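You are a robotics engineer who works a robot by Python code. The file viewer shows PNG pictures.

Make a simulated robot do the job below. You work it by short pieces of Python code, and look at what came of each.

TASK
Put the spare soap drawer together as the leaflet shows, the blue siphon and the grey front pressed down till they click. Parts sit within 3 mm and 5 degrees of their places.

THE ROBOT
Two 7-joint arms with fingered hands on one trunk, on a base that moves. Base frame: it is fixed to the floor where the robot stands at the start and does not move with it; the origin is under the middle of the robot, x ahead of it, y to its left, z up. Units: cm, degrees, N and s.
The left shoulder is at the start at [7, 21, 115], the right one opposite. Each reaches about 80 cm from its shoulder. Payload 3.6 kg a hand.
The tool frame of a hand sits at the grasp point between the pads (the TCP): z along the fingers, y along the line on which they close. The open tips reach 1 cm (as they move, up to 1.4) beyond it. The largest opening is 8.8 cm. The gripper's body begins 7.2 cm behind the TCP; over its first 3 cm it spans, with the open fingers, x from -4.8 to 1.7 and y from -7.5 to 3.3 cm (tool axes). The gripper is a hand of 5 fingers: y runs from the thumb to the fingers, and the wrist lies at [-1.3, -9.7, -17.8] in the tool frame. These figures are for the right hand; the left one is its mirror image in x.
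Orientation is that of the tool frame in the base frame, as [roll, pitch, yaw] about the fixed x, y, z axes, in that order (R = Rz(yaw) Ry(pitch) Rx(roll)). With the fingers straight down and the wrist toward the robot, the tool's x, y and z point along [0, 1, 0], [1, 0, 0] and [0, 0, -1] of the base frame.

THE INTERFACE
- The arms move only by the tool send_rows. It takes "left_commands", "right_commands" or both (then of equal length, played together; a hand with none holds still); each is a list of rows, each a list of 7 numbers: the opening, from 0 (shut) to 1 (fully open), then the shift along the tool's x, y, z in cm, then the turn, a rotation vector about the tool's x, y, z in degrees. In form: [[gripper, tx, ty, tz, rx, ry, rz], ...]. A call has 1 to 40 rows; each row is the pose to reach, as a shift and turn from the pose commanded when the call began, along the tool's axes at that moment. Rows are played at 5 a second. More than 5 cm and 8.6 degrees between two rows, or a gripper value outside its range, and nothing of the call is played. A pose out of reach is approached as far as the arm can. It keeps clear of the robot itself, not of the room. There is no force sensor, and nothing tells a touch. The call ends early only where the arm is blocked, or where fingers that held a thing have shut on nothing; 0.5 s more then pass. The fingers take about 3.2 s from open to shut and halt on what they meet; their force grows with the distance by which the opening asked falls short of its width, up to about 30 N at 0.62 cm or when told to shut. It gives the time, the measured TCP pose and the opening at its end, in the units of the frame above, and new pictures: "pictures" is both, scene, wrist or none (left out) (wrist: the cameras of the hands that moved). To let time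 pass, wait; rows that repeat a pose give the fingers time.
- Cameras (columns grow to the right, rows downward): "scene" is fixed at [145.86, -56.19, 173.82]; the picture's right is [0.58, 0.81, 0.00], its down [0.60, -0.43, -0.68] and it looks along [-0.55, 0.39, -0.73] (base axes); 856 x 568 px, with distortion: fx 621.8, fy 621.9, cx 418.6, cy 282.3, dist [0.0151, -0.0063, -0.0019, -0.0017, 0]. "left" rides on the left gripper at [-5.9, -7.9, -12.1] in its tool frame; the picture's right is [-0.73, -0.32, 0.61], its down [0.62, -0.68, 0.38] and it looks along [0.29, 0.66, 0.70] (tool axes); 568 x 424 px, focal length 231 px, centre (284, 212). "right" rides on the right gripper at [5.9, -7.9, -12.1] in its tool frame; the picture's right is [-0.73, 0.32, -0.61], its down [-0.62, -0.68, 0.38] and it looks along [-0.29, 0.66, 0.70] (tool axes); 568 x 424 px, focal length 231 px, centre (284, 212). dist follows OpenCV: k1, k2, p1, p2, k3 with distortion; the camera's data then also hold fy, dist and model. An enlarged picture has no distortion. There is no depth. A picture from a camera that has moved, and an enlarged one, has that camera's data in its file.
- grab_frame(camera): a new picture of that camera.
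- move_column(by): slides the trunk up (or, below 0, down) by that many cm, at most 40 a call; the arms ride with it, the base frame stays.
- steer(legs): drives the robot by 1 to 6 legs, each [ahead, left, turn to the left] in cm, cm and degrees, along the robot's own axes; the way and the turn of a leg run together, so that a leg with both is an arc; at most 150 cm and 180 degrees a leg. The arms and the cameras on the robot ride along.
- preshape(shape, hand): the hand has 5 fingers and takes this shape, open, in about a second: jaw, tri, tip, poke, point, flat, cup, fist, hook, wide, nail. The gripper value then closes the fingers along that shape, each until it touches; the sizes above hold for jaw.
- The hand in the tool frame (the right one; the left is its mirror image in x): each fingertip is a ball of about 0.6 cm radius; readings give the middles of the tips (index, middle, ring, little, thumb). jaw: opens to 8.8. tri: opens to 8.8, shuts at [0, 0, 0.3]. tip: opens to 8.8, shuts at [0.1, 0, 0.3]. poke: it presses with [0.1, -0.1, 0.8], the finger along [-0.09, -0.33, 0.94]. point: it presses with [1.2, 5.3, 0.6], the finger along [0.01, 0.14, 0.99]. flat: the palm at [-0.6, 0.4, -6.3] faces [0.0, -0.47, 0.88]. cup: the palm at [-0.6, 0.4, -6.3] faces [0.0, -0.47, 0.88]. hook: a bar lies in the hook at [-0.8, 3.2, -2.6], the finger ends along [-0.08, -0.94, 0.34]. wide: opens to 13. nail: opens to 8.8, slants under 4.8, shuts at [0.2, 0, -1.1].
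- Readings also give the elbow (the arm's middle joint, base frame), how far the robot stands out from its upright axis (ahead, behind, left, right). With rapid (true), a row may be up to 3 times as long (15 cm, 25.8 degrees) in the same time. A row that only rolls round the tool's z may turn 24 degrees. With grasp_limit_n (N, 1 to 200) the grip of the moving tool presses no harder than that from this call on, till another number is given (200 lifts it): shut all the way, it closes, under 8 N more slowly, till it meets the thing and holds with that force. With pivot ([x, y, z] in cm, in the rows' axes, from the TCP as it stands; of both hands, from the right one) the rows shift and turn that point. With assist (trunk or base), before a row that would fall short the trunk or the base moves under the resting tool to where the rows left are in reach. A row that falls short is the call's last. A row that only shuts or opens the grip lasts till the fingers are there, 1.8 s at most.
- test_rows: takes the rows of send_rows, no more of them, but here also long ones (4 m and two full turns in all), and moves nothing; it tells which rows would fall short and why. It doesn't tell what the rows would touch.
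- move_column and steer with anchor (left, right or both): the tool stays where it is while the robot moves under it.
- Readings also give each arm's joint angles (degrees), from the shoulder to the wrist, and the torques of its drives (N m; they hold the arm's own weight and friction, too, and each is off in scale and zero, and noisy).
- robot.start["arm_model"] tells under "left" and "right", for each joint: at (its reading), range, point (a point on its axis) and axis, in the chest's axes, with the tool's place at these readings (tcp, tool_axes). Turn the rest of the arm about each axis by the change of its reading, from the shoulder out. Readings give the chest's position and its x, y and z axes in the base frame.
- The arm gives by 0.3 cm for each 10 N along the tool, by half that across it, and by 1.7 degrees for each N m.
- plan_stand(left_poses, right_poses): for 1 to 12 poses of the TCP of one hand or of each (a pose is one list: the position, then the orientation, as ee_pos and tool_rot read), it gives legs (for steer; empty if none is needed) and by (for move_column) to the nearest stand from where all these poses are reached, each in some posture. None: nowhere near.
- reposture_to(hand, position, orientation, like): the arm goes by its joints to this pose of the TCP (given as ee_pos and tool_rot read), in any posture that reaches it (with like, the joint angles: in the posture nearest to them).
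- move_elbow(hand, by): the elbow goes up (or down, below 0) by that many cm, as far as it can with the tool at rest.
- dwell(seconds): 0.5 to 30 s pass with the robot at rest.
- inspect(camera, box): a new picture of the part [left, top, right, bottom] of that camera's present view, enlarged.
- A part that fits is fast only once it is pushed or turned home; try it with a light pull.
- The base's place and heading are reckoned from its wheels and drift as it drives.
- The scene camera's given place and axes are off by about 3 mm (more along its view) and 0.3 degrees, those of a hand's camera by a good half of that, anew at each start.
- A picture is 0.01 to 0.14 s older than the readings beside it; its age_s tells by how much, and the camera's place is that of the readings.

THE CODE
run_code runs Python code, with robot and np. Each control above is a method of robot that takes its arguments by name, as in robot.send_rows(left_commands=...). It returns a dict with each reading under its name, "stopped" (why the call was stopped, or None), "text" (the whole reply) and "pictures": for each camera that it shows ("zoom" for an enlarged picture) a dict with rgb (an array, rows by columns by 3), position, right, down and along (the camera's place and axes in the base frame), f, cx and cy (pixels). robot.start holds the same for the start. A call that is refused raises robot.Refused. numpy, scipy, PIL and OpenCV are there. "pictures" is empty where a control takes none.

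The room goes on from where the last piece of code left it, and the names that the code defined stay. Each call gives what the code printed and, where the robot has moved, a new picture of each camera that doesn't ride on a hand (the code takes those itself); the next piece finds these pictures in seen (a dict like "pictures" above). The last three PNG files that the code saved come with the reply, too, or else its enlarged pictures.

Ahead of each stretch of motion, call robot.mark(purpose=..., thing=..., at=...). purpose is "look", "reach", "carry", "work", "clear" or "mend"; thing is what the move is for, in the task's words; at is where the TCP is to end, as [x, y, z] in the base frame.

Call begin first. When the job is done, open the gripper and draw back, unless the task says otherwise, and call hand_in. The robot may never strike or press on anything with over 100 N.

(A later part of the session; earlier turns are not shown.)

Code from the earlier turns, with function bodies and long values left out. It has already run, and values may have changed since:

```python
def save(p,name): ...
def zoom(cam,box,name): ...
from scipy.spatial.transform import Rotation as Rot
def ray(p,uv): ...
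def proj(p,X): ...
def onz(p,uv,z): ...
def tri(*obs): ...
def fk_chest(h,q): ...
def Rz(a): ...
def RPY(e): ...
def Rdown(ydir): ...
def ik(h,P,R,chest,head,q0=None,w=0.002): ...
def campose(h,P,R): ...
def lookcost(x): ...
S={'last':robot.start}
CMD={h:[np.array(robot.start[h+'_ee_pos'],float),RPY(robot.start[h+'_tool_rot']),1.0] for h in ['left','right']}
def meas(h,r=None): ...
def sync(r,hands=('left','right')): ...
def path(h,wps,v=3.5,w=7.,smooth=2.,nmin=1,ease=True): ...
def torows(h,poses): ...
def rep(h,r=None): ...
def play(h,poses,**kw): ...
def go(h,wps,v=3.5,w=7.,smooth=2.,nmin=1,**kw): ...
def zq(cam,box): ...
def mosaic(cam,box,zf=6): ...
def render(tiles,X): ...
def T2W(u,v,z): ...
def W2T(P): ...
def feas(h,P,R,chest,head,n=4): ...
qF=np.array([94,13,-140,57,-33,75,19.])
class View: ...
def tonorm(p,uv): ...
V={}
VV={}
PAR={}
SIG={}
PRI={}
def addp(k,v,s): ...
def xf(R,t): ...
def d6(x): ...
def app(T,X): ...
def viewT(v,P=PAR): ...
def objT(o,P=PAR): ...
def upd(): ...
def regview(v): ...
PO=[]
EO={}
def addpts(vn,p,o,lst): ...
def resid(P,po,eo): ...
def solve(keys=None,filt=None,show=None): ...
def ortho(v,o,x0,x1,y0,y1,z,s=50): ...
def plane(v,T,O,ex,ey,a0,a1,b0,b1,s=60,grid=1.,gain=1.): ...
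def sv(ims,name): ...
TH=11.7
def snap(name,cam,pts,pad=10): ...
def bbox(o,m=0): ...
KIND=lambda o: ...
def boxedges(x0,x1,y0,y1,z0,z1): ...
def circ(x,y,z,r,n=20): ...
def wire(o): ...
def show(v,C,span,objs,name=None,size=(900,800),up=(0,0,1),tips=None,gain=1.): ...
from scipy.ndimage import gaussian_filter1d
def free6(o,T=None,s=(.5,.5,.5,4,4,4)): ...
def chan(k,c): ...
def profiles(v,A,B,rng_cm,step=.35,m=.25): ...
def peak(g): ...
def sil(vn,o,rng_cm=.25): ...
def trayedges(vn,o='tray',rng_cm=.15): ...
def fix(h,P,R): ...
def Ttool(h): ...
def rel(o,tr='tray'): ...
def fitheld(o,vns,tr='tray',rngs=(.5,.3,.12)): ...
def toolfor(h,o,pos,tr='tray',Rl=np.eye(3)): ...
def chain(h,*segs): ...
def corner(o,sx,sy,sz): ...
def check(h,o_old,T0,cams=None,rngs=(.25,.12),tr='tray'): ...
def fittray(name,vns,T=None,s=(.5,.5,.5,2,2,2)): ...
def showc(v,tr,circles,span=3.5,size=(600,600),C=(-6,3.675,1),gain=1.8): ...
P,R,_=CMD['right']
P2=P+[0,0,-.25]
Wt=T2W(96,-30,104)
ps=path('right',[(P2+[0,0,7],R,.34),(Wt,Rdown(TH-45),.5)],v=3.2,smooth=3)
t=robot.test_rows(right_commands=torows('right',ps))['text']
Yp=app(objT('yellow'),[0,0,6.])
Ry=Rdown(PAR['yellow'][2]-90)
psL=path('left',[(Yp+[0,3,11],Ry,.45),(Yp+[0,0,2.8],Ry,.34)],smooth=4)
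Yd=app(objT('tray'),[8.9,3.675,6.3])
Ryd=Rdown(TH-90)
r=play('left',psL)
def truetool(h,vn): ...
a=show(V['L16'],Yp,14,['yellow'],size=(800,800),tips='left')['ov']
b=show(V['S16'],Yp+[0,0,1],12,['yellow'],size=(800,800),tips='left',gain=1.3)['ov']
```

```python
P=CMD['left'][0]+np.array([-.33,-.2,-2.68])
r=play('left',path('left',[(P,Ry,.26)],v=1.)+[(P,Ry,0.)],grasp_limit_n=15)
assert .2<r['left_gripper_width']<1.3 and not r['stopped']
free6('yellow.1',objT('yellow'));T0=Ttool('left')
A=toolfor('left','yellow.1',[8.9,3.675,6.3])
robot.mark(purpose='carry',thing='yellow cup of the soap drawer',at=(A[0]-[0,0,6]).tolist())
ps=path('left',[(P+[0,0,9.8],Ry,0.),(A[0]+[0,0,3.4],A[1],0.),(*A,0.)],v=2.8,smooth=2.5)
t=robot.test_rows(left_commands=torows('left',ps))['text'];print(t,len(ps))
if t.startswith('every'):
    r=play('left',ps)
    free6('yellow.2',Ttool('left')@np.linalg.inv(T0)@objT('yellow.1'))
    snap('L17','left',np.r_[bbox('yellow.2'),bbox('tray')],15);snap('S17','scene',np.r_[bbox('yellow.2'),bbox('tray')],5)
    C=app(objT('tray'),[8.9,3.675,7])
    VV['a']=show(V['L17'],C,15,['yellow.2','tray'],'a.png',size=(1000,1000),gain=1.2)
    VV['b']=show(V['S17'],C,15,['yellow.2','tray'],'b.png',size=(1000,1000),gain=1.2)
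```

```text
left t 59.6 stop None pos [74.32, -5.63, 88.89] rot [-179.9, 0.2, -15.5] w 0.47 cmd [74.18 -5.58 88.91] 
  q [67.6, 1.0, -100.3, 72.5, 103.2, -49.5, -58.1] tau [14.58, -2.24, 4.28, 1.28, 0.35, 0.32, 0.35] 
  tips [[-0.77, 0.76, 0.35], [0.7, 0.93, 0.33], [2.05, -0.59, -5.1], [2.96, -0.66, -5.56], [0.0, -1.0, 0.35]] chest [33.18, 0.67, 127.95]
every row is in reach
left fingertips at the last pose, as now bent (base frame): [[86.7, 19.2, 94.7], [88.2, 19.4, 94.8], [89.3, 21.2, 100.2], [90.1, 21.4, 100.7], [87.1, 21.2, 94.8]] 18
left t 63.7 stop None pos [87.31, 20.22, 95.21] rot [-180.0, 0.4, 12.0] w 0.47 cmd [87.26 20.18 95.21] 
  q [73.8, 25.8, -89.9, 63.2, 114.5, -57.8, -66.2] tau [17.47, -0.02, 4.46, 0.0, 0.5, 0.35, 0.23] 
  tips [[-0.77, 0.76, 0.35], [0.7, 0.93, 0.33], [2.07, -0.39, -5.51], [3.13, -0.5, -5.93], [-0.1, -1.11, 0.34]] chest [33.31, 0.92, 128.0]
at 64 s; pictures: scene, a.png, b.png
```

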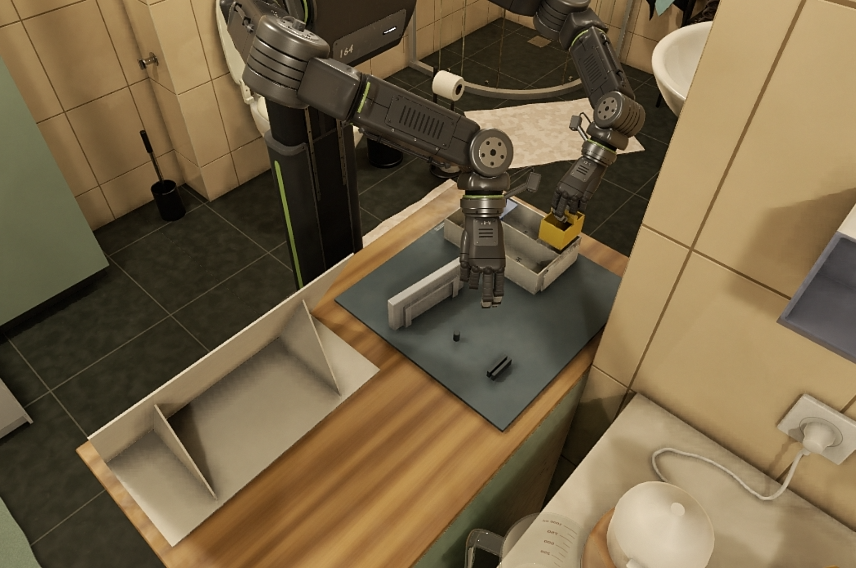

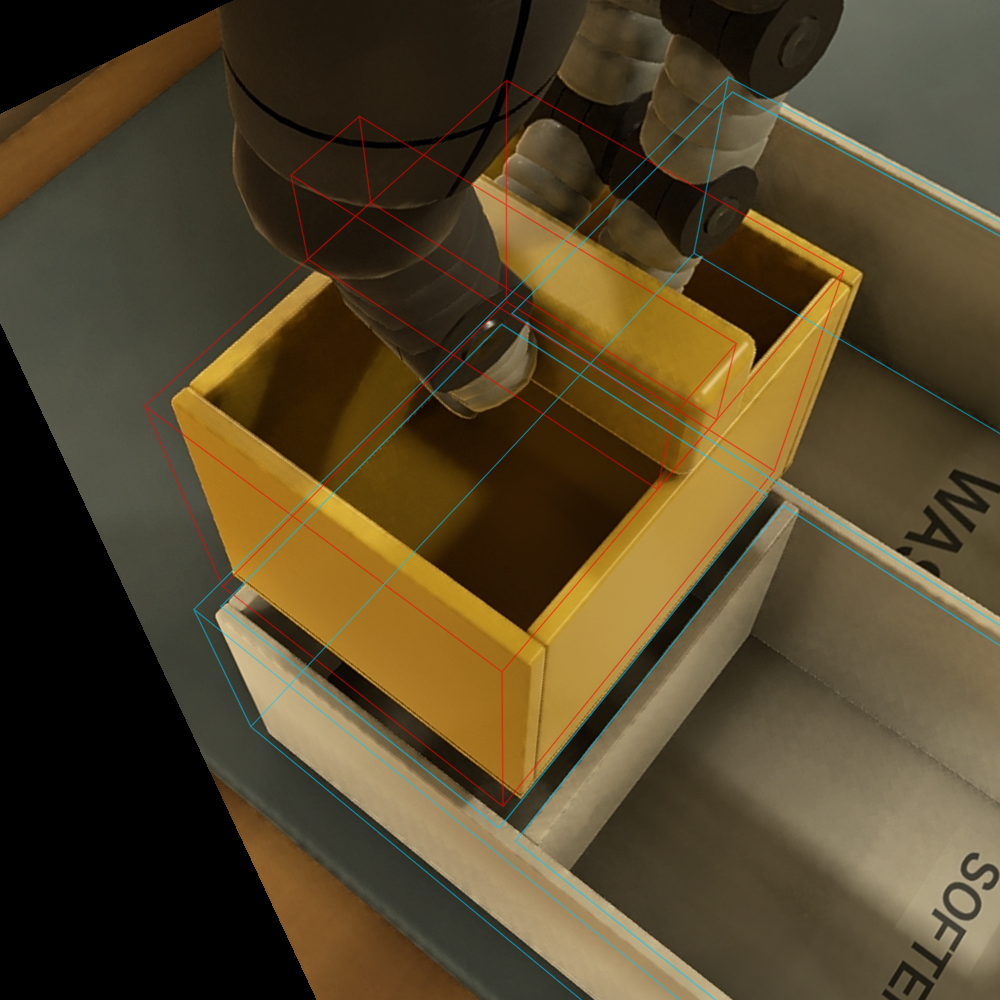

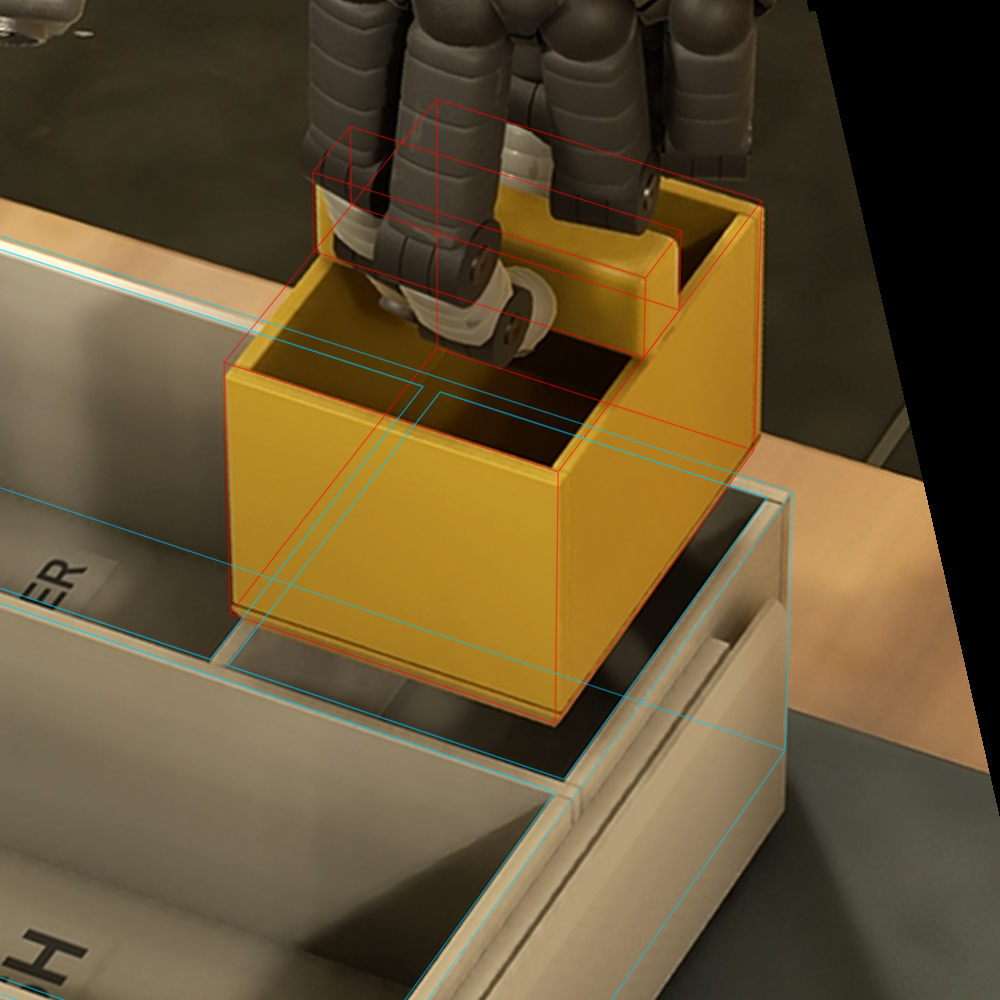

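```python
PO_old=list(PO);EO_old=dict(EO);PO.clear();EO.clear();addp('tray.0',PAR['tray'],1)
for rg in(.2,.1):
    print(trayedges('S15',rng_cm=rg),trayedges('S16',rng_cm=rg));solve(keys=['tray'],show=['tray'])
SIG['v_L17'][:]=[.3,.3,.3,.3,.3,.3]
addpts('L17',VV['a'],'tray',[((1,1,1),(215,612))]);PO.append(('L17','tray',lambda P:np.array([5.8,.15,5.4]),tonorm(VV['a'],(799,510)),.002));PO.append(('L17','tray',lambda P:np.array([5.8,7.2,5.4]),tonorm(VV['a'],(541,848)),.002))
solve(keys=['v_L17'],show=['v_L17']);PO.clear()
for rg in(.15,.1):
    print(trayedges('L17',rng_cm=rg));solve(keys=['v_L17'],filt=lambda e:e[0]=='L17',show=['v_L17'])
addpts('L17',VV['a'],'yellow.2',[((-1,1,1),(531,658)),((1,1,1),(171,403)),((-1,-1,1),(863,274))])
addpts('S17',VV['b'],'yellow.2',[((-1,-1,1),(224,378)),((1,-1,1),(560,482)),((1,1,1),(765,207))])
solve(keys=['yellow.2'],show=['yellow.2']);rel('yellow.2')
fitheld('yellow.2',['L17','S17'],rngs=(.12,))
a=show(V['L17'],C,15,['yellow.2','tray'],size=(850,850),gain=1.2)['ov'];b=show(V['S17'],C,13,['yellow.2','tray'],size=(850,850),gain=1.2)['ov'];sv([a,b],'a.png')
```

```text
150 20
n 170 rms 0.39 med 0.12 max 3.1
  tray [79.52 15.01 11.86] +- [0.01 0.01 0.05]
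149 20
n 169 rms 0.45 med 0.12 max 2.9
  tray [79.52 15.01 11.86] +- [0.01 0.01 0.05]
n 175 rms 0.48 med 0.13 max 2.9
  v_L17 [-0.21  0.23 -0.04 -0.03 -0.07 -0.14] +- [0.1  0.1  0.1  0.26 0.27 0.21]
124
n 124 rms 0.43 med 0.3 max 1.5
  v_L17 [-0.27  0.14 -0.03 -0.15  0.09  0.05] +- [0.08 0.05 0.03 0.1  0.14 0.05]
123
n 123 rms 0.41 med 0.27 max 1.1
  v_L17 [-0.27  0.13 -0.04 -0.18  0.08  0.06] +- [0.08 0.05 0.03 0.1  0.14 0.05]
n 304 rms 0.46 med 0.17 max 2.9
  yellow.2 [-0.05  0.05  0.01  2.63  1.78  0.21] +- [0.06 0.05 0.03 0.44 0.54 0.17]
yellow.2 in tray: pos [8.73 3.82 6.33] rpy [2.54 1.97 0.17]
n 295 rms 0.48 med 0.22 max 3.0
  yellow.2 [ 0.1  -0.07  0.01  1.35  0.23 -0.06] +- [0.02 0.02 0.02 0.27 0.27 0.14]
[31, 32, 121, 99]
yellow.2 in tray: pos [8.89 3.7  6.33] rpy [ 1.25  0.43 -0.15]
at 64 s; pictures: a.png
```

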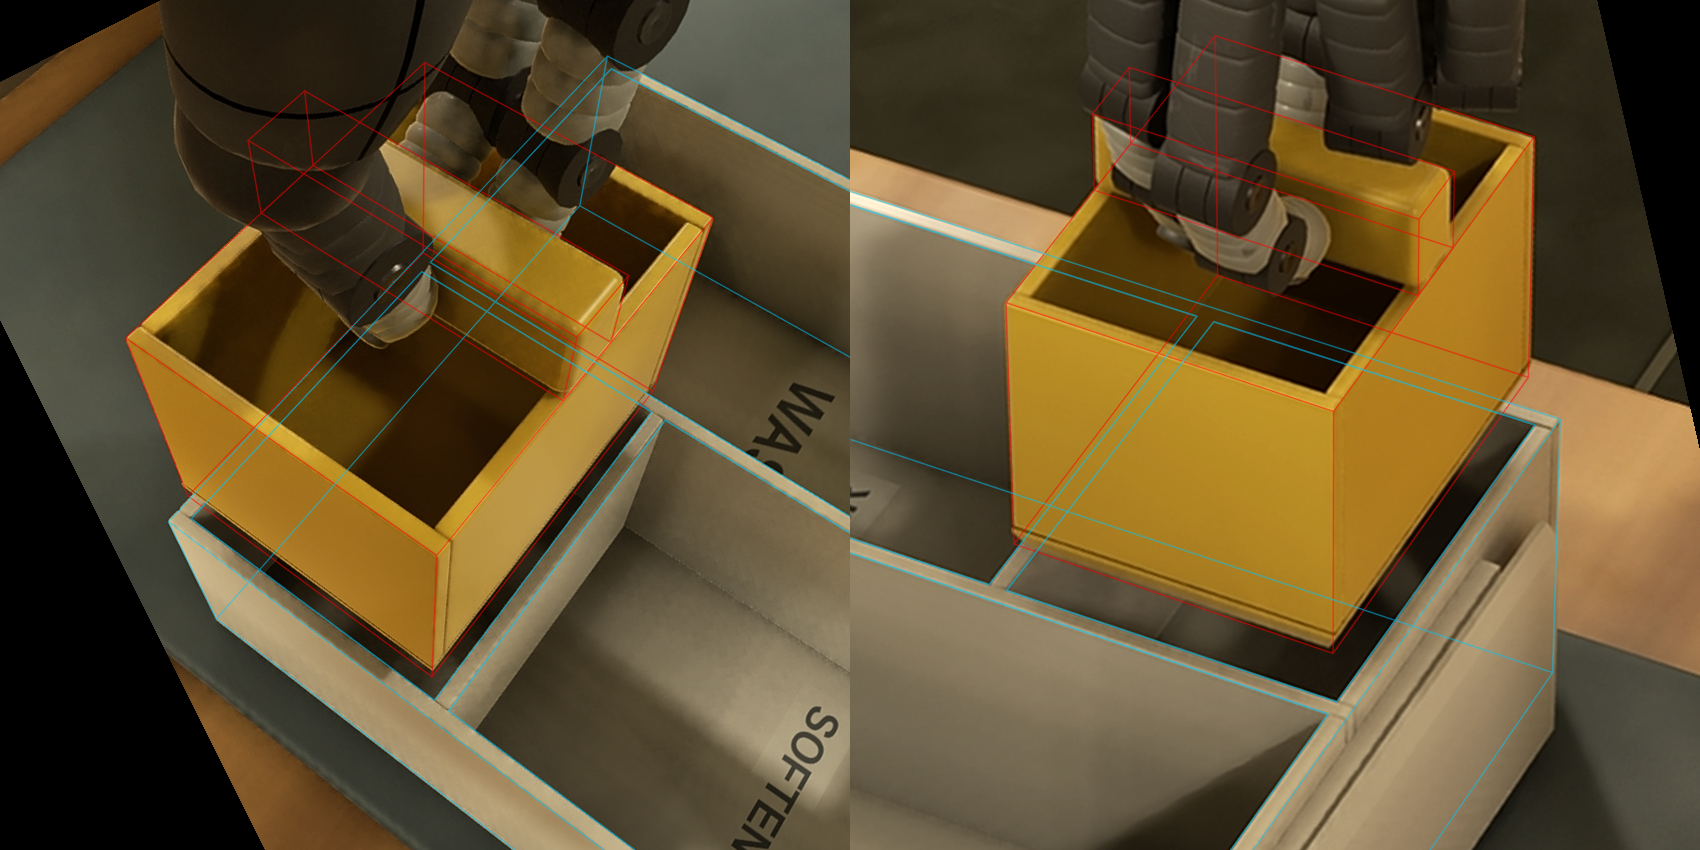

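```python
A=toolfor('left','yellow.2',[8.9,3.675,5.8]);B=toolfor('left','yellow.2',[8.9,3.675,4.]);Cc=toolfor('left','yellow.2',[8.9,3.675,.3])
T0=Ttool('left')
r=play('left',chain('left',([(*A,0.)],dict(nmin=2)),([(*B,0.)],dict(v=.36,ease=False))))
free6('yellow.3',Ttool('left')@np.linalg.inv(T0)@objT('yellow.2'))
snap('L18','left',np.r_[bbox('yellow.3'),bbox('tray')],15);snap('S18','scene',np.r_[bbox('yellow.3'),bbox('tray')],5)
addp('v_L18',PAR['v_L17'],[.1]*3+[.15]*3);upd()
trayedges('L18',rng_cm=.15);solve(keys=['v_L18'],filt=lambda e:e[0]=='L18',show=['v_L18'])
a=show(V['L18'],C,15,['yellow.3','tray'],size=(750,750),gain=1.2)['ov'];b=show(V['S18'],C,13,['yellow.3','tray'],size=(750,750),gain=1.2)['ov'];sv([a,b],'a.png')
```

```text
left t 65.8 stop None pos [87.29, 20.24, 92.75] rot [179.2, -0.4, 11.8] w 0.5 cmd [87.2  20.27 92.88] 
  q [70.8, 25.3, -89.0, 61.3, 114.1, -56.1, -69.3] tau [17.16, 0.59, 4.39, 0.07, 0.57, 0.25, 0.32] 
  tips [[-0.77, 0.76, 0.35], [0.86, 0.91, 0.29], [2.07, -0.39, -5.51], [3.13, -0.5, -5.93], [-0.1, -1.11, 0.34]] chest [33.3, 0.93, 128.0]
n 101 rms 0.46 med 0.27 max 1.3
  v_L18 [-0.17  0.11 -0.09 -0.14  0.19  0.12] +- [0.05 0.03 0.02 0.08 0.1  0.05]
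at 66 s; pictures: scene, a.png
```

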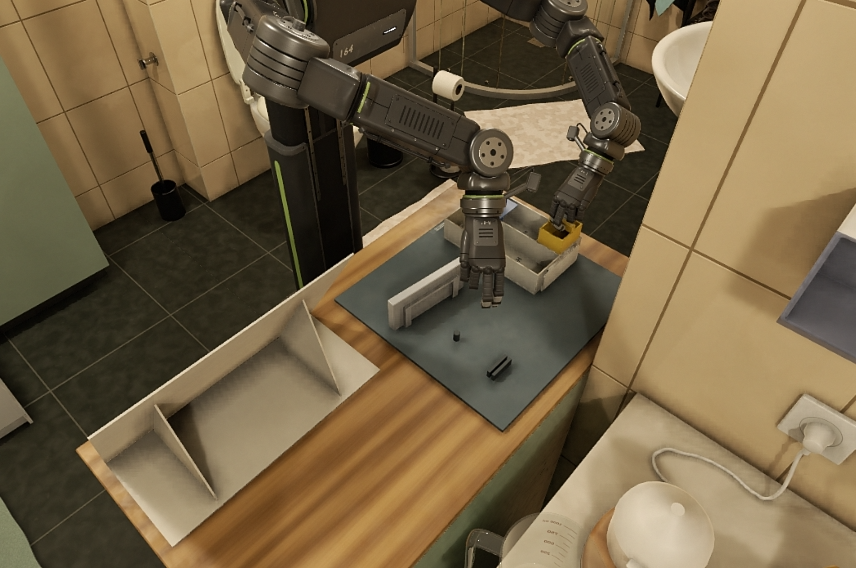

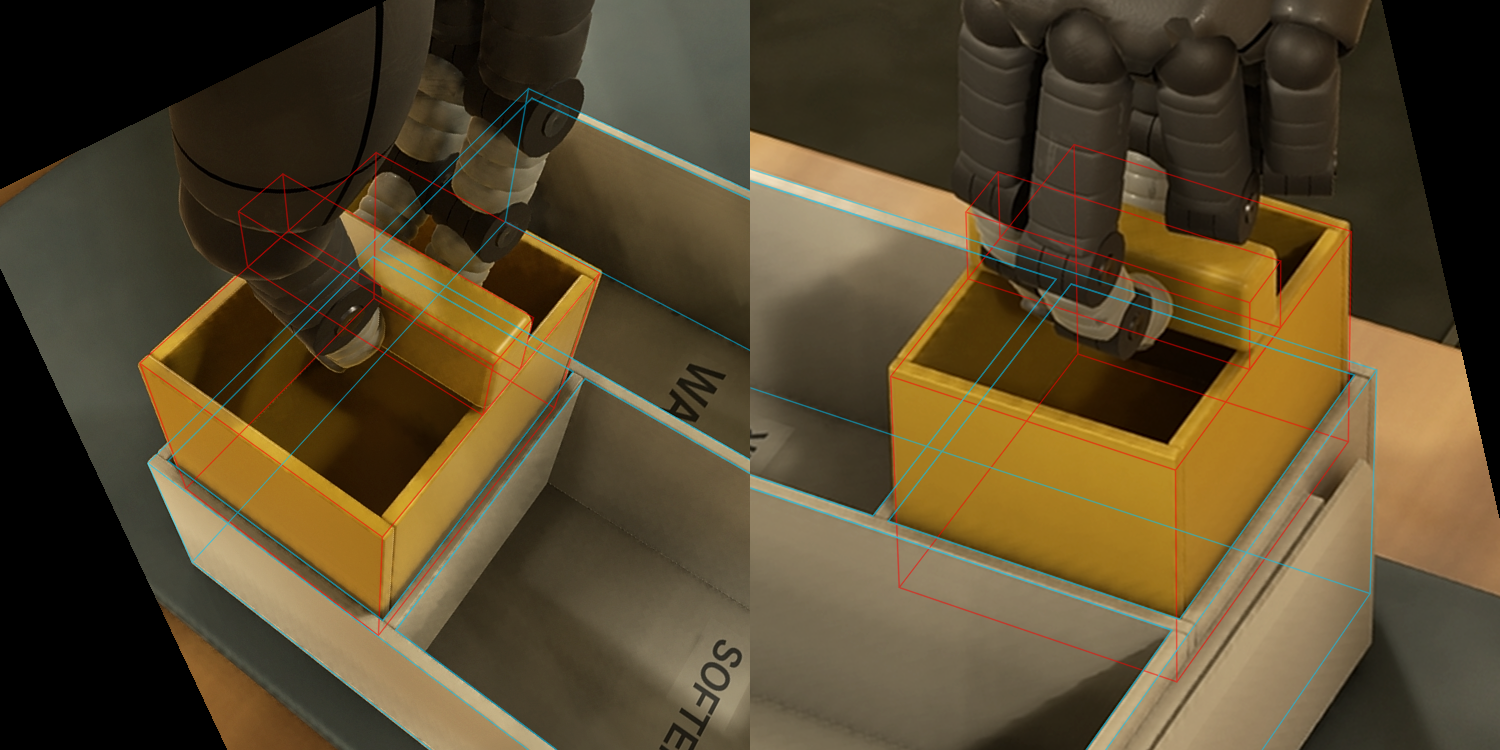

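```python
r=play('left',path('left',[(*Cc,0.)],v=.7))
Wl=T2W(95,19,99)
robot.mark(purpose='clear',thing='yellow cup of the soap drawer',at=Wl.tolist())
r=play('left',[(*Cc,.3)])
snap('L19','left',bbox('tray'),15);addp('v_L19',PAR['v_L18'],[.1]*3+[.15]*3)
ps=path('left',[(Cc[0]+[0,0,6],Cc[1],.3),(Wl,Rdown(TH-62),.6)],v=2.8,smooth=3)
t=robot.test_rows(left_commands=torows('left',ps))['text'];print(t,len(ps))
if t.startswith('every'): r=play('left',ps)
FB=np.array([T2W(u,v,z) for u in(78,83) for v in(-37,-15) for z in(82,91)])
snap('L20','left',np.r_[bbox('tray',2),FB],15);snap('S20','scene',bbox('tray'),8);addp('v_L20',PAR['v_L18'],[.2]*3+[.2]*3);upd()
for rg in(.25,.12):
    for vn in['L19','L20']:
        trayedges(vn,rng_cm=rg);solve(keys=['v_'+vn],filt=lambda e:e[0]==vn,show=['v_'+vn])
def seat(tr='tray'):
    for k,p in [('green',[-4,-3.675,.3]),('blue',[-6,3.675,1.1]),('yellow',[8.9,3.675,.3])]: free6(k+'.n',objT(tr)@xf(np.eye(3),p))
seat()
VV['a']=show(V['L20'],app(objT('tray'),[4,-2,4]),34,['yellow.n','green.n','blue.n'],'a.png',size=(1300,1100))
VV['b']=show(V['S20'],app(objT('tray'),[11,0,4]),16,['yellow.n','tray'],'b.png',size=(1000,1000))
```

```text
left t 67.7 stop None pos [87.21, 20.23, 89.21] rot [179.1, -0.4, 11.8] w 0.48 cmd [87.2  20.27 89.18] 
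  q [66.7, 22.3, -87.8, 55.1, 113.8, -55.3, -74.2] tau [16.09, 0.08, 3.32, -0.05, 0.3, 0.27, 0.27] 
  tips [[-0.73, 0.83, 0.25], [0.86, 0.91, 0.29], [2.07, -0.39, -5.51], [3.13, -0.5, -5.93], [0.02, -1.13, 0.3]] chest [33.28, 0.92, 128.01]
left t 69.5 stop None pos [87.36, 20.26, 89.03] rot [178.4, -0.3, 11.9] w 2.57 cmd [87.2  20.27 89.18] 
  q [66.3, 22.3, -87.2, 54.6, 114.3, -55.4, -75.0] tau [16.91, 0.34, 3.86, 0.51, 0.56, 0.21, 0.31] 
  tips [[-0.73, 1.92, 0.32], [0.68, 1.95, 0.41], [2.19, -0.49, -4.78], [3.12, -0.77, -5.19], [-0.08, -2.04, 0.16]] chest [33.29, 0.92, 128.0]
every row is in reach
left fingertips at the last pose, as now bent (base frame): [[89.9, 35.9, 98.5], [91.0, 36.8, 98.5], [90.6, 39.6, 103.7], [91.2, 40.4, 104.1], [88.0, 39.4, 98.7]] 11
left t 72.3 stop None pos [89.23, 37.8, 99.0] rot [180.0, 0.0, 39.8] w 5.3 cmd [89.17 37.87 99.  ] 
  q [76.7, 40.7, -87.0, 58.5, 115.2, -55.9, -57.3] tau [16.39, 0.62, 4.65, -0.28, 0.49, 0.33, 0.25] 
  tips [[-0.79, 3.31, 0.37], [0.7, 3.2, 0.35], [2.11, -0.57, -4.57], [3.12, -0.77, -5.19], [0.0, -3.19, 0.33]] chest [33.28, 0.95, 127.98]
n 102 rms 1.3 med 0.25 max 9.0
  v_L19 [-0.19  0.17 -0.   -0.1   0.22  0.21] +- [0.02 0.03 0.02 0.07 0.08 0.04]
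n 135 rms 1.44 med 0.23 max 5.9
  v_L20 [-0.18  0.08  0.11  0.13  0.17  0.03] +- [0.07 0.04 0.07 0.09 0.11 0.07]
n 107 rms 0.61 med 0.26 max 1.5
  v_L19 [-0.18  0.19  0.01 -0.08  0.2   0.19] +- [0.02 0.02 0.02 0.06 0.08 0.03]
n 137 rms 0.48 med 0.18 max 3.1
  v_L20 [-0.21  0.06  0.07  0.06  0.16  0.08] +- [0.07 0.04 0.07 0.09 0.1  0.07]
at 72 s; pictures: scene, a.png, b.png
```

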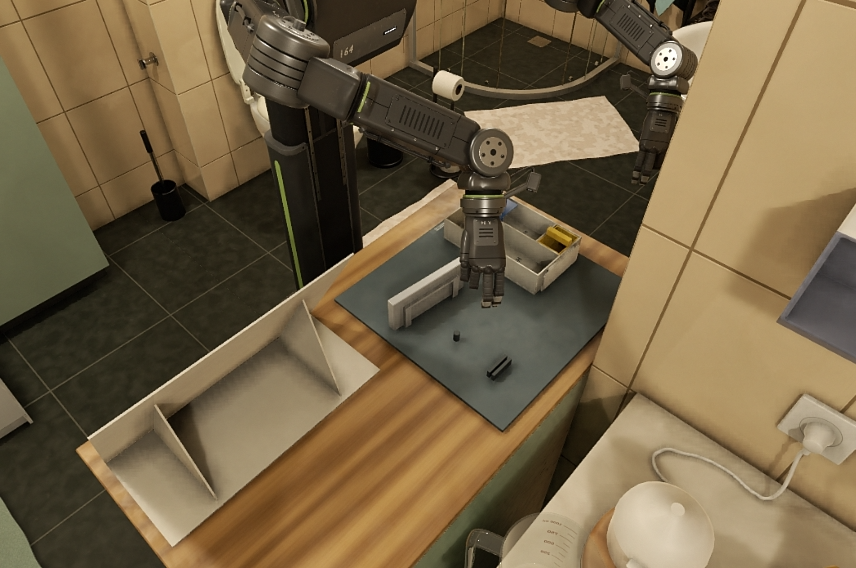

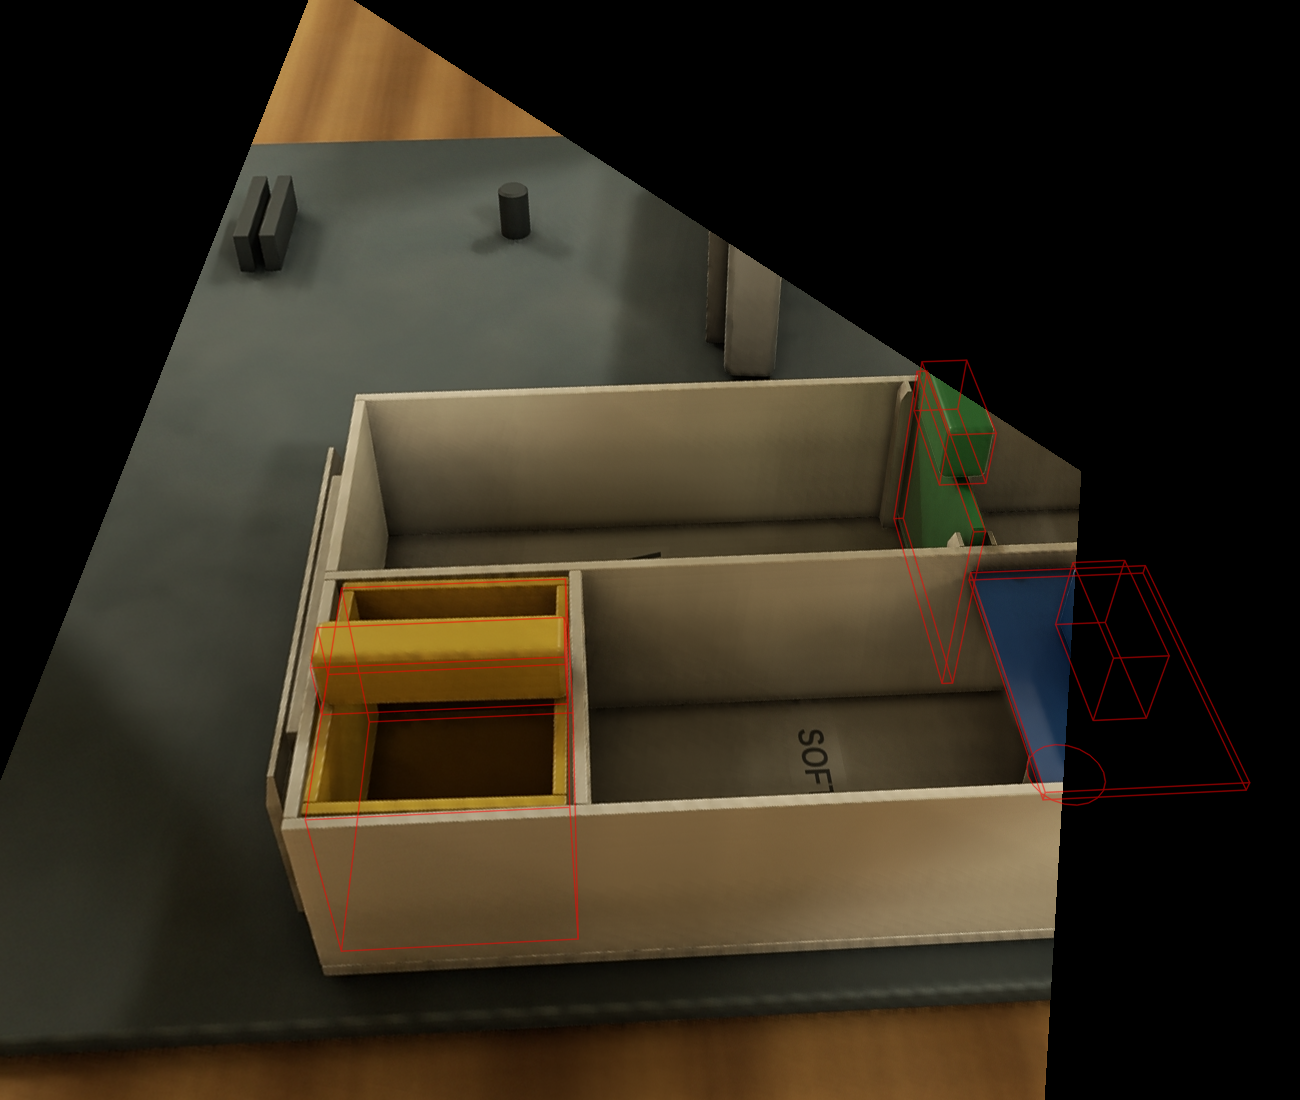

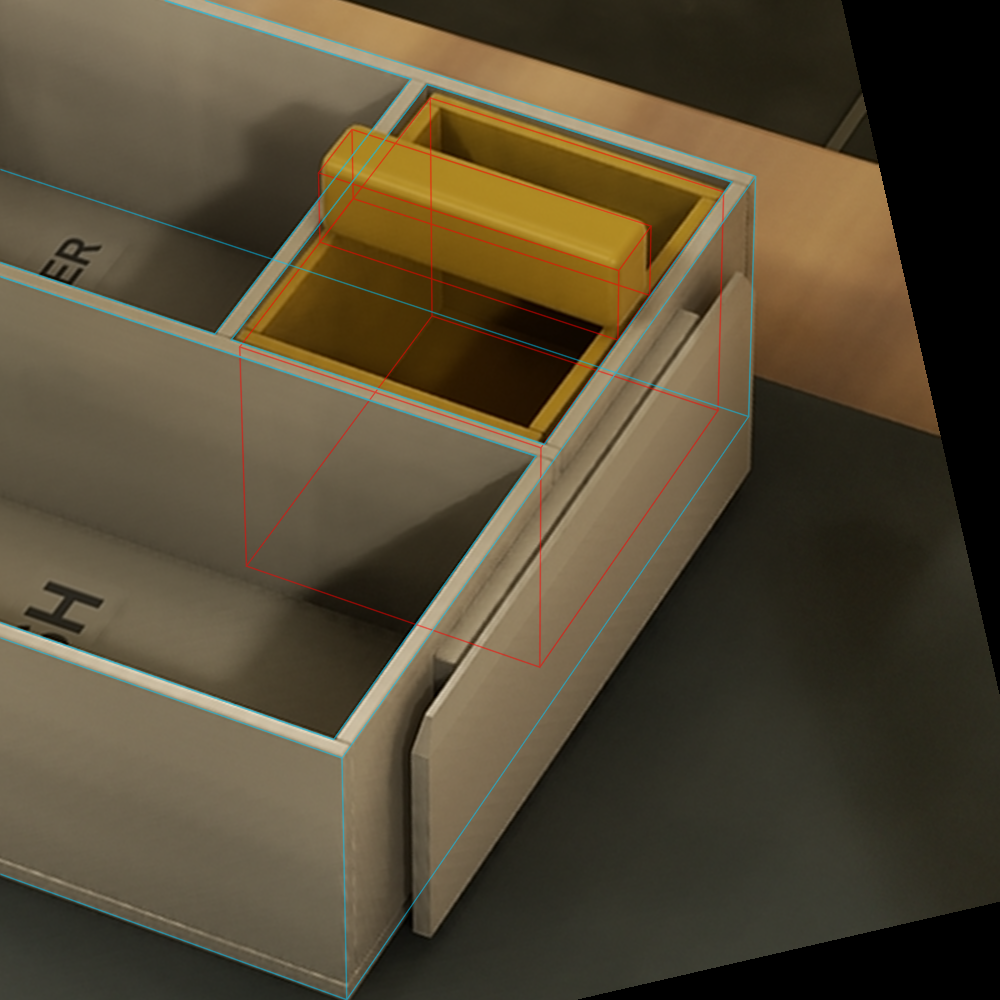

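```python
Ti=np.linalg.inv(objT('tray'))
for n,a,b in [('top r',(330,448),(430,714)),('top l',(271,777),(741,273)),('neck l',(287,731),(698,316)),('neck r',(333,475),(453,663))]:
    X,e=tri((VV['a'],a),(VV['b'],b));print(n,app(Ti,X),e)
def onplane(p,uv,T,ax,val):
    o,d=ray(p,uv);Ti=np.linalg.inv(T);o=app(Ti,o);d=Ti[:3,:3]@d;return o+d*(val-o[ax])/d[ax]
for uv,y in [((430,938),-6),((413,932),-6),((429,758),-6),((412,753),-6),((751,469),6),((453,663),-4.5),((436,657),-4.5)]: print(uv,onplane(VV['b'],uv,objT('tray'),1,y))
addp('front',[85.1,-8.8,191.7],3);addp('d_front',[1.8,18,7.4],.5);addp('rail',[.7,6.7,5,6.1,5,5.5,.3,0],[.5]*7+[.2])
def rp(i,s,k,root=0):
    def f(P):
        d,yo,yi,ys,zb,zr,tl,z0=P['rail'];return np.array([{0:-d,1:0,2:-d+tl}[root],s*{'o':yo,'i':yi,'s':ys}[i],[z0,zb,zr][k]])
    return f
def addrail(vn,p,o,lst,s=None):
    for a,uv in lst: PO.append((vn,o,rp(*a),tonorm(p,uv),s or (.0004 if vn[0]=='S' else .0012)))
addrail('S0',VV['f'],'front',[(('o',1,0),(371,922)),(('i',1,0),(439,878)),(('s',1,0),(399,904)),(('o',1,0,1),(345,900)),(('o',1,2),(360,690)),(('o',1,2,1),(336,668)),(('i',1,1),(436,673)),(('o',1,1),(362,718)),(('i',-1,0),(941,541)),(('o',-1,0),(1002,501)),(('i',-1,0,2),(930,531)),(('o',-1,2),(1014,268)),(('i',-1,1),(947,337))])
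SIG['rail'][7]=.01
solve(keys=['front','rail'],filt=lambda e:e[1]=='front',show=['front','rail'])
def FRONTW():
    t,w,h=PAR['d_front'];d,yo,yi,ys,zb,zr,tl,z0=PAR['rail'];E=boxedges(0,t,-w/2,w/2,0,h)+boxedges(-d,0,-yo,yo,zb,zr)
    for s in(-1,1): E+=boxedges(-d,0,s*ys,s*yo,z0,zb)+boxedges(-d,-d+tl,s*yi,s*ys,z0,zb)
    return E
Cf=app(objT('front'),[.9,0,3.5])
sv([show(V[k],Cf,21,['front'],size=(850,700))['ov'] for k in['S0','R0']],'a.png')
sv([show(V[k],Cf,21,['front'],size=(850,700))['ov'] for k in['L0','R2']],'b.png')
sv([show(V[k],Cf,24,['front'],size=(850,850))['ov'] for k in['L16','L20']],'c.png')
```

```text
top r [12.57 -5.65  4.93] [0.0, 0.0]
top l [12.55  5.72  4.89] [0.02, 0.02]
neck l [12.38  4.46  4.9 ] [0.01, 0.01]
neck r [12.37 -4.48  4.91] [0.01, 0.01]
(430, 938) [12.72 -6.    0.31]
(413, 932) [12.42 -6.    0.31]
(429, 758) [12.73 -6.    4.35]
(412, 753) [12.44 -6.    4.33]
(751, 469) [12.73  6.    0.34]
(453, 663) [12.4  -4.5   4.93]
(436, 657) [12.1  -4.5   4.93]
n 26 rms 0.38 med 0.27 max 1.0
  front [ 84.23  -8.8  185.06] +- [0.05 0.02 0.18]
  rail [0.6  6.57 5.22 6.02 4.79 5.42 0.26 0.  ] +- [0.05 0.02 0.03 0.05 0.05 0.05 0.06 0.01]
at 72 s; pictures: a.png, b.png, c.png
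```

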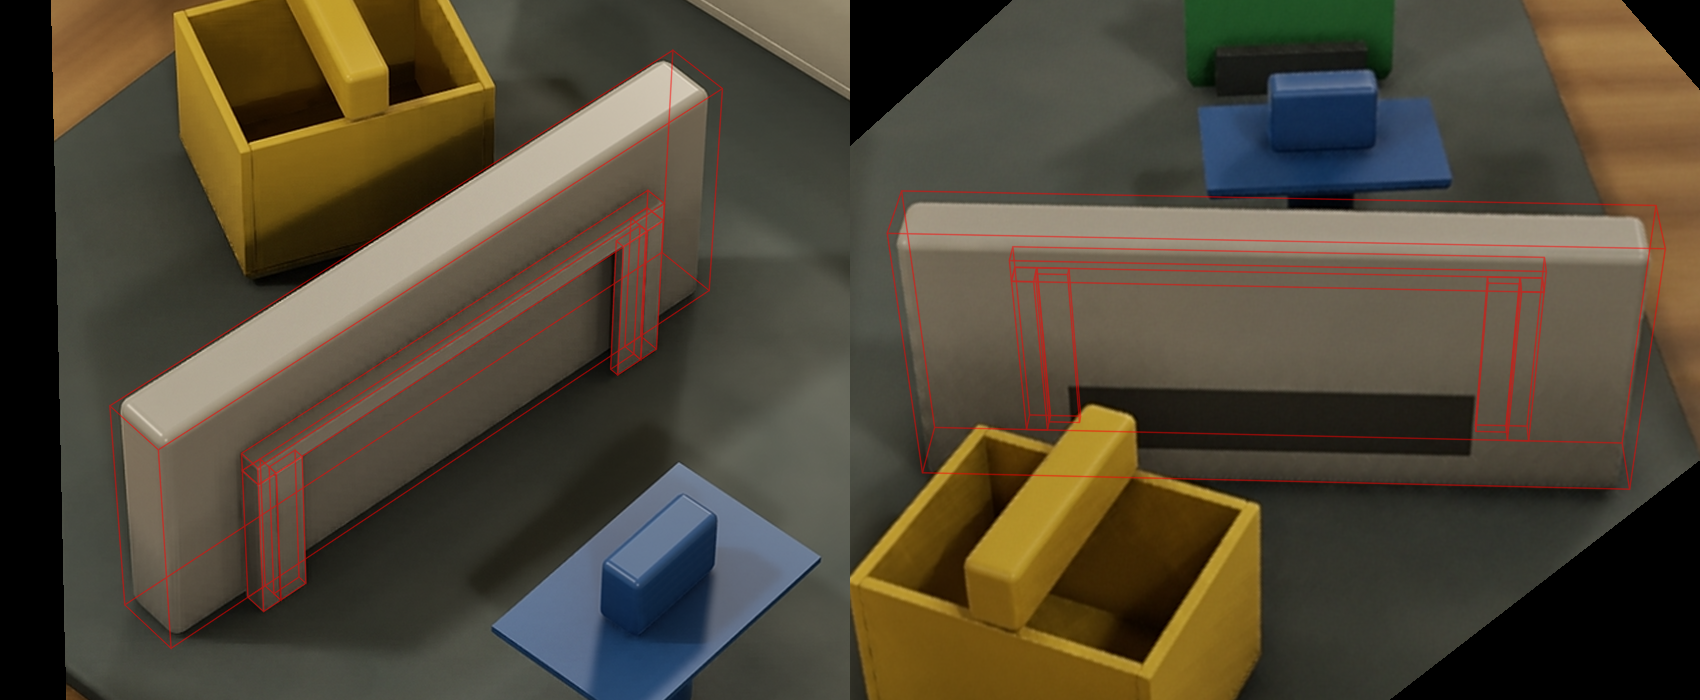

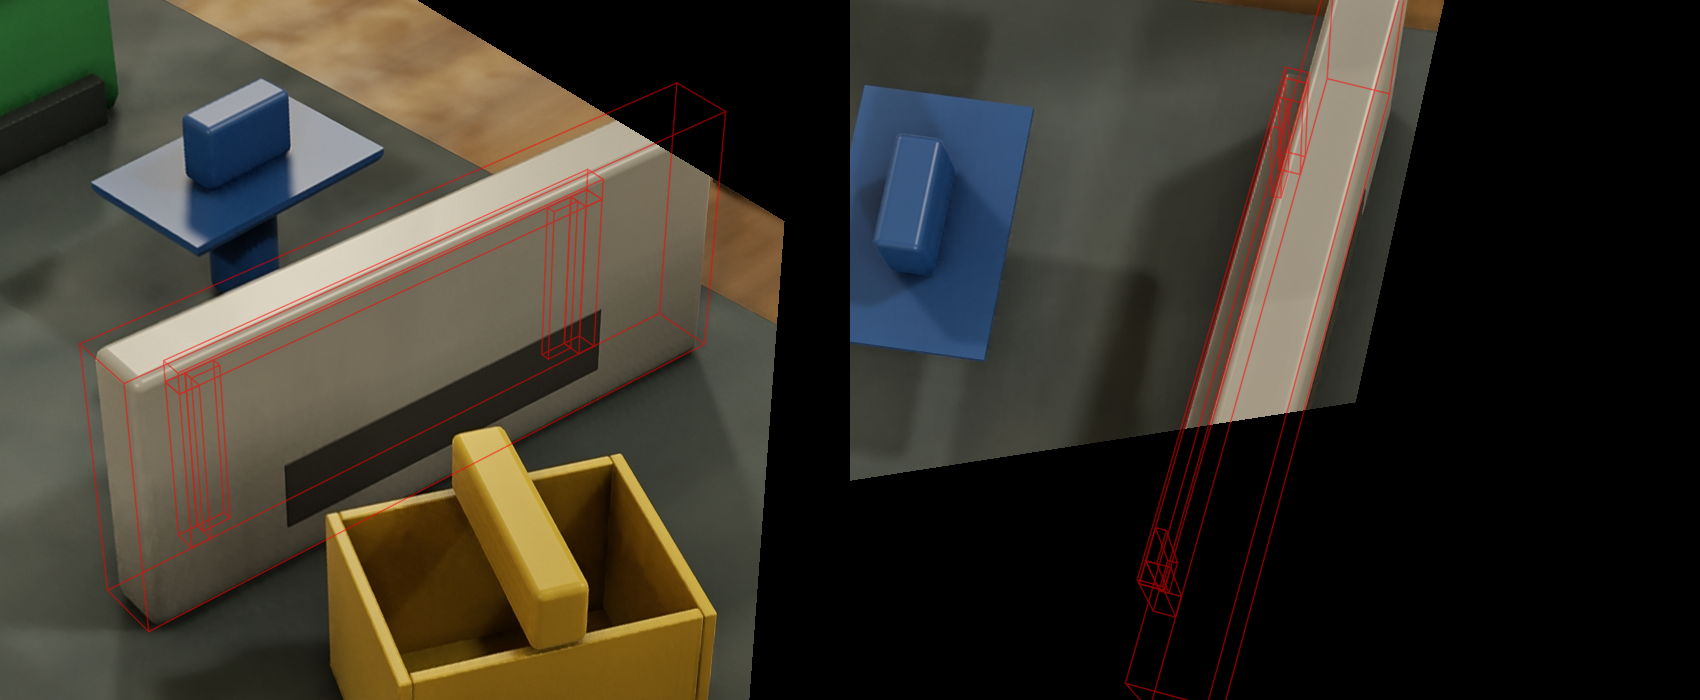

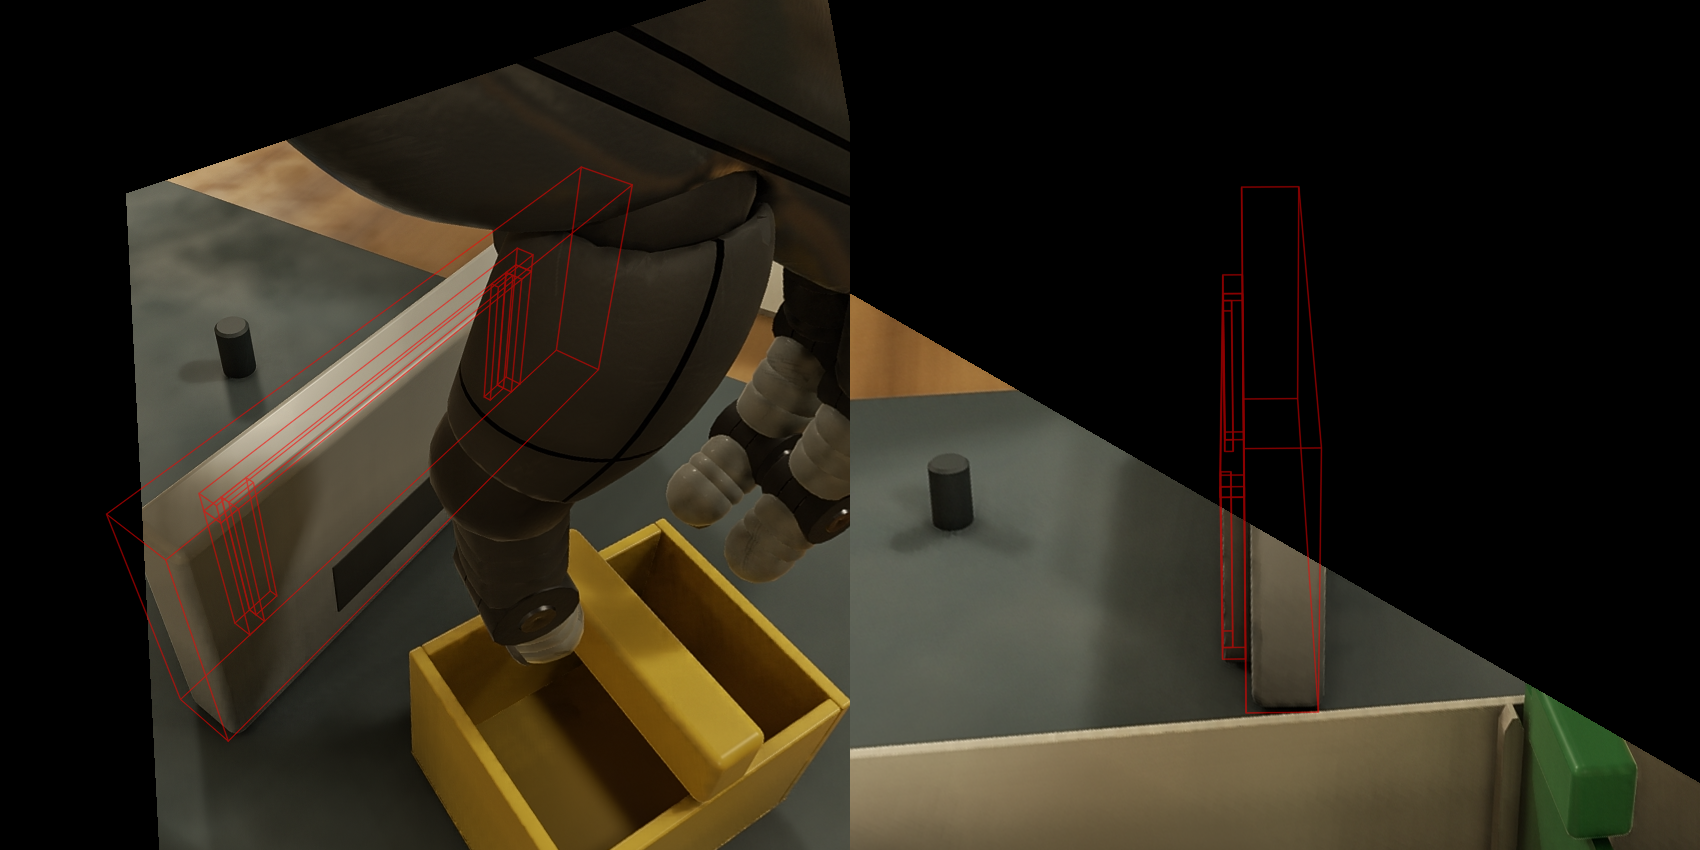

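```python
addp('r_front',[.22],.05);PAR['d_front'][:]=[1.8,17.6,7.2];PRI['d_front'][:]=PAR['d_front']
def silf(vn,o,rng_cm=.25,thr=3.5):
    v=V[vn];T=objT(o);cl=app(np.linalg.inv(T),v.P);out=[]
    def lohi(P):
        t,w,h=P['d_front'];r=P['r_front'][0];return np.array([[r,-w/2+r,r],[t-r,w/2-r,h-r]])
    Lh=lohi(PAR)
    for ax in range(3):
        i,j=[a for a in range(3) if a!=ax]
        for si in(0,1):
            for sj in(0,1):
                if ax!=2 and sj==0: continue
                d=np.array([Lh[si,i]-cl[i],Lh[sj,j]-cl[j]]);n=np.array([-d[1],d[0]])/np.linalg.norm(d)
                if n[0]*(2*si-1)<0:n=-n
                if n[1]*(2*sj-1)<0: continue
                N=np.zeros(3);N[[i,j]]=n
                def f(P,i=i,j=j,si=si,sj=sj,N=N):
                    L_=lohi(P);E=L_.copy();E[:,i]=L_[si,i];E[:,j]=L_[sj,j];return E+N*P['r_front'][0]
                A,B=app(T,f(PAR));pr=profiles(v,A,B,rng_cm,step=.5 if ax else .25,m=.15)
                if pr is None: continue
                xy,nn,off,c,ok,ff,X=pr;pts=[]
                for x,ci,okk in zip(xy,c,ok):
                    if not okk: continue
                    g=np.linalg.norm(np.gradient(gaussian_filter1d(ci,.9,axis=0),axis=0),axis=1)/1.7;pk=peak(g)
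                    if pk is None or g[pk[0]]<thr: continue
                    pts.append(x+nn*np.interp(pk[1],np.arange(len(off)),off))
                if len(pts)>=3: out.append((vn,o,f,np.array(pts),1.5/ff))
    EO[(vn,o)]=out;return sum(len(e[3]) for e in out)
SIG['rail'][7]=.2;PRI['rail'][[0,6]]=[.72,.3];SIG['rail'][[0,6]]=.06
for rg in(.3,.12):
    print([silf(vn,'front',rg) for vn in['S0','R0','L0','R2','L16','L20']])
    solve(keys=['front','d_front','rail','r_front'],filt=lambda e:e[1]=='front',show=['front','d_front','rail','r_front'])
tF,wF,hF=PAR['d_front'];yF=PAR['front'][2]-360
Fp=app(objT('front'),[tF/2,0,hF-.7]);print(Fp,yF)
Rx=lambda a:Rot.from_euler('x',a,degrees=True).as_matrix()
Ry_=lambda a:Rot.from_euler('y',a,degrees=True).as_matrix()
Fd=app(objT('tray'),[12.78+tF/2,0,hF-.6])
def fplan(Rg=np.eye(3)):
    return [(Fp+[3,0,7],Rdown(-110)@Rg,.45),(Fp+[0,0,2.8],Rdown(yF)@Rg,.42),(Fp,Rdown(yF)@Rg,.4),(Fp+[0,0,3.5],Rdown(yF)@Rg,.4),(Fp+[4,0,9],Rdown(-90)@Rg,.4),(Fd+[0,0,8],Rdown(TH)@Rg,.4),(Fd,Rdown(TH)@Rg,.4)]
print(robot.test_rows(right_commands=torows('right',fplan()))['text'])
ch=np.array(S['last']['chest position'])
for dz in(0,2.8): print(ik('right',Fp+[0,0,dz],Rdown(yF),ch,12.9,q0=qF))
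```

```text
[50, 60, 48, 38, 29, 6]
n 257 rms 0.37 med 0.28 max 1.3
  front [ 84.06  -8.74 185.13] +- [0.01 0.01 0.04]
  d_front [ 1.78 17.53  7.29] +- [0.01 0.02 0.02]
  rail [ 0.68  6.58  5.23  6.03  4.67  5.27  0.28 -0.14] +- [0.02 0.02 0.03 0.05 0.05 0.04 0.04 0.04]
  r_front [0.24] +- [0.03]
[57, 62, 49, 39, 32, 7]
n 272 rms 0.35 med 0.24 max 1.2
  front [ 84.06  -8.74 185.13] +- [0.01 0.01 0.04]
  d_front [ 1.78 17.54  7.29] +- [0.01 0.02 0.02]
  rail [ 0.68  6.58  5.23  6.03  4.67  5.27  0.28 -0.14] +- [0.02 0.02 0.03 0.05 0.05 0.04 0.04 0.04]
  r_front [0.24] +- [0.03]
[83.17 -8.82 89.38] -174.87302929127748
right hand would fall short: row 2, 5 (row 2: joint 3, 6 at its end (1 is at the shoulder); short by 4.3 cm and 57.0 degrees; another posture of the arm reaches the last pose; with assist the robot looks for a place from which the rows are in reach)
right fingertips at the last pose, as now bent (base frame): [[95.4, 19.0, 89.1], [95.7, 17.5, 89.1], [92.8, 15.6, 94.0], [92.9, 14.6, 94.6], [90.2, 17.2, 89.1]]
(array([  92.57,   18.23, -146.29,   64.22,  -32.95,   75.94,   25.49]), np.float64(0.00025408608413730215))
(array([  97.05,   19.51, -146.51,   68.43,  -32.6 ,   76.86,   26.88]), np.float64(0.00037781912192266255))
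at 72 s; pictures: scene
```

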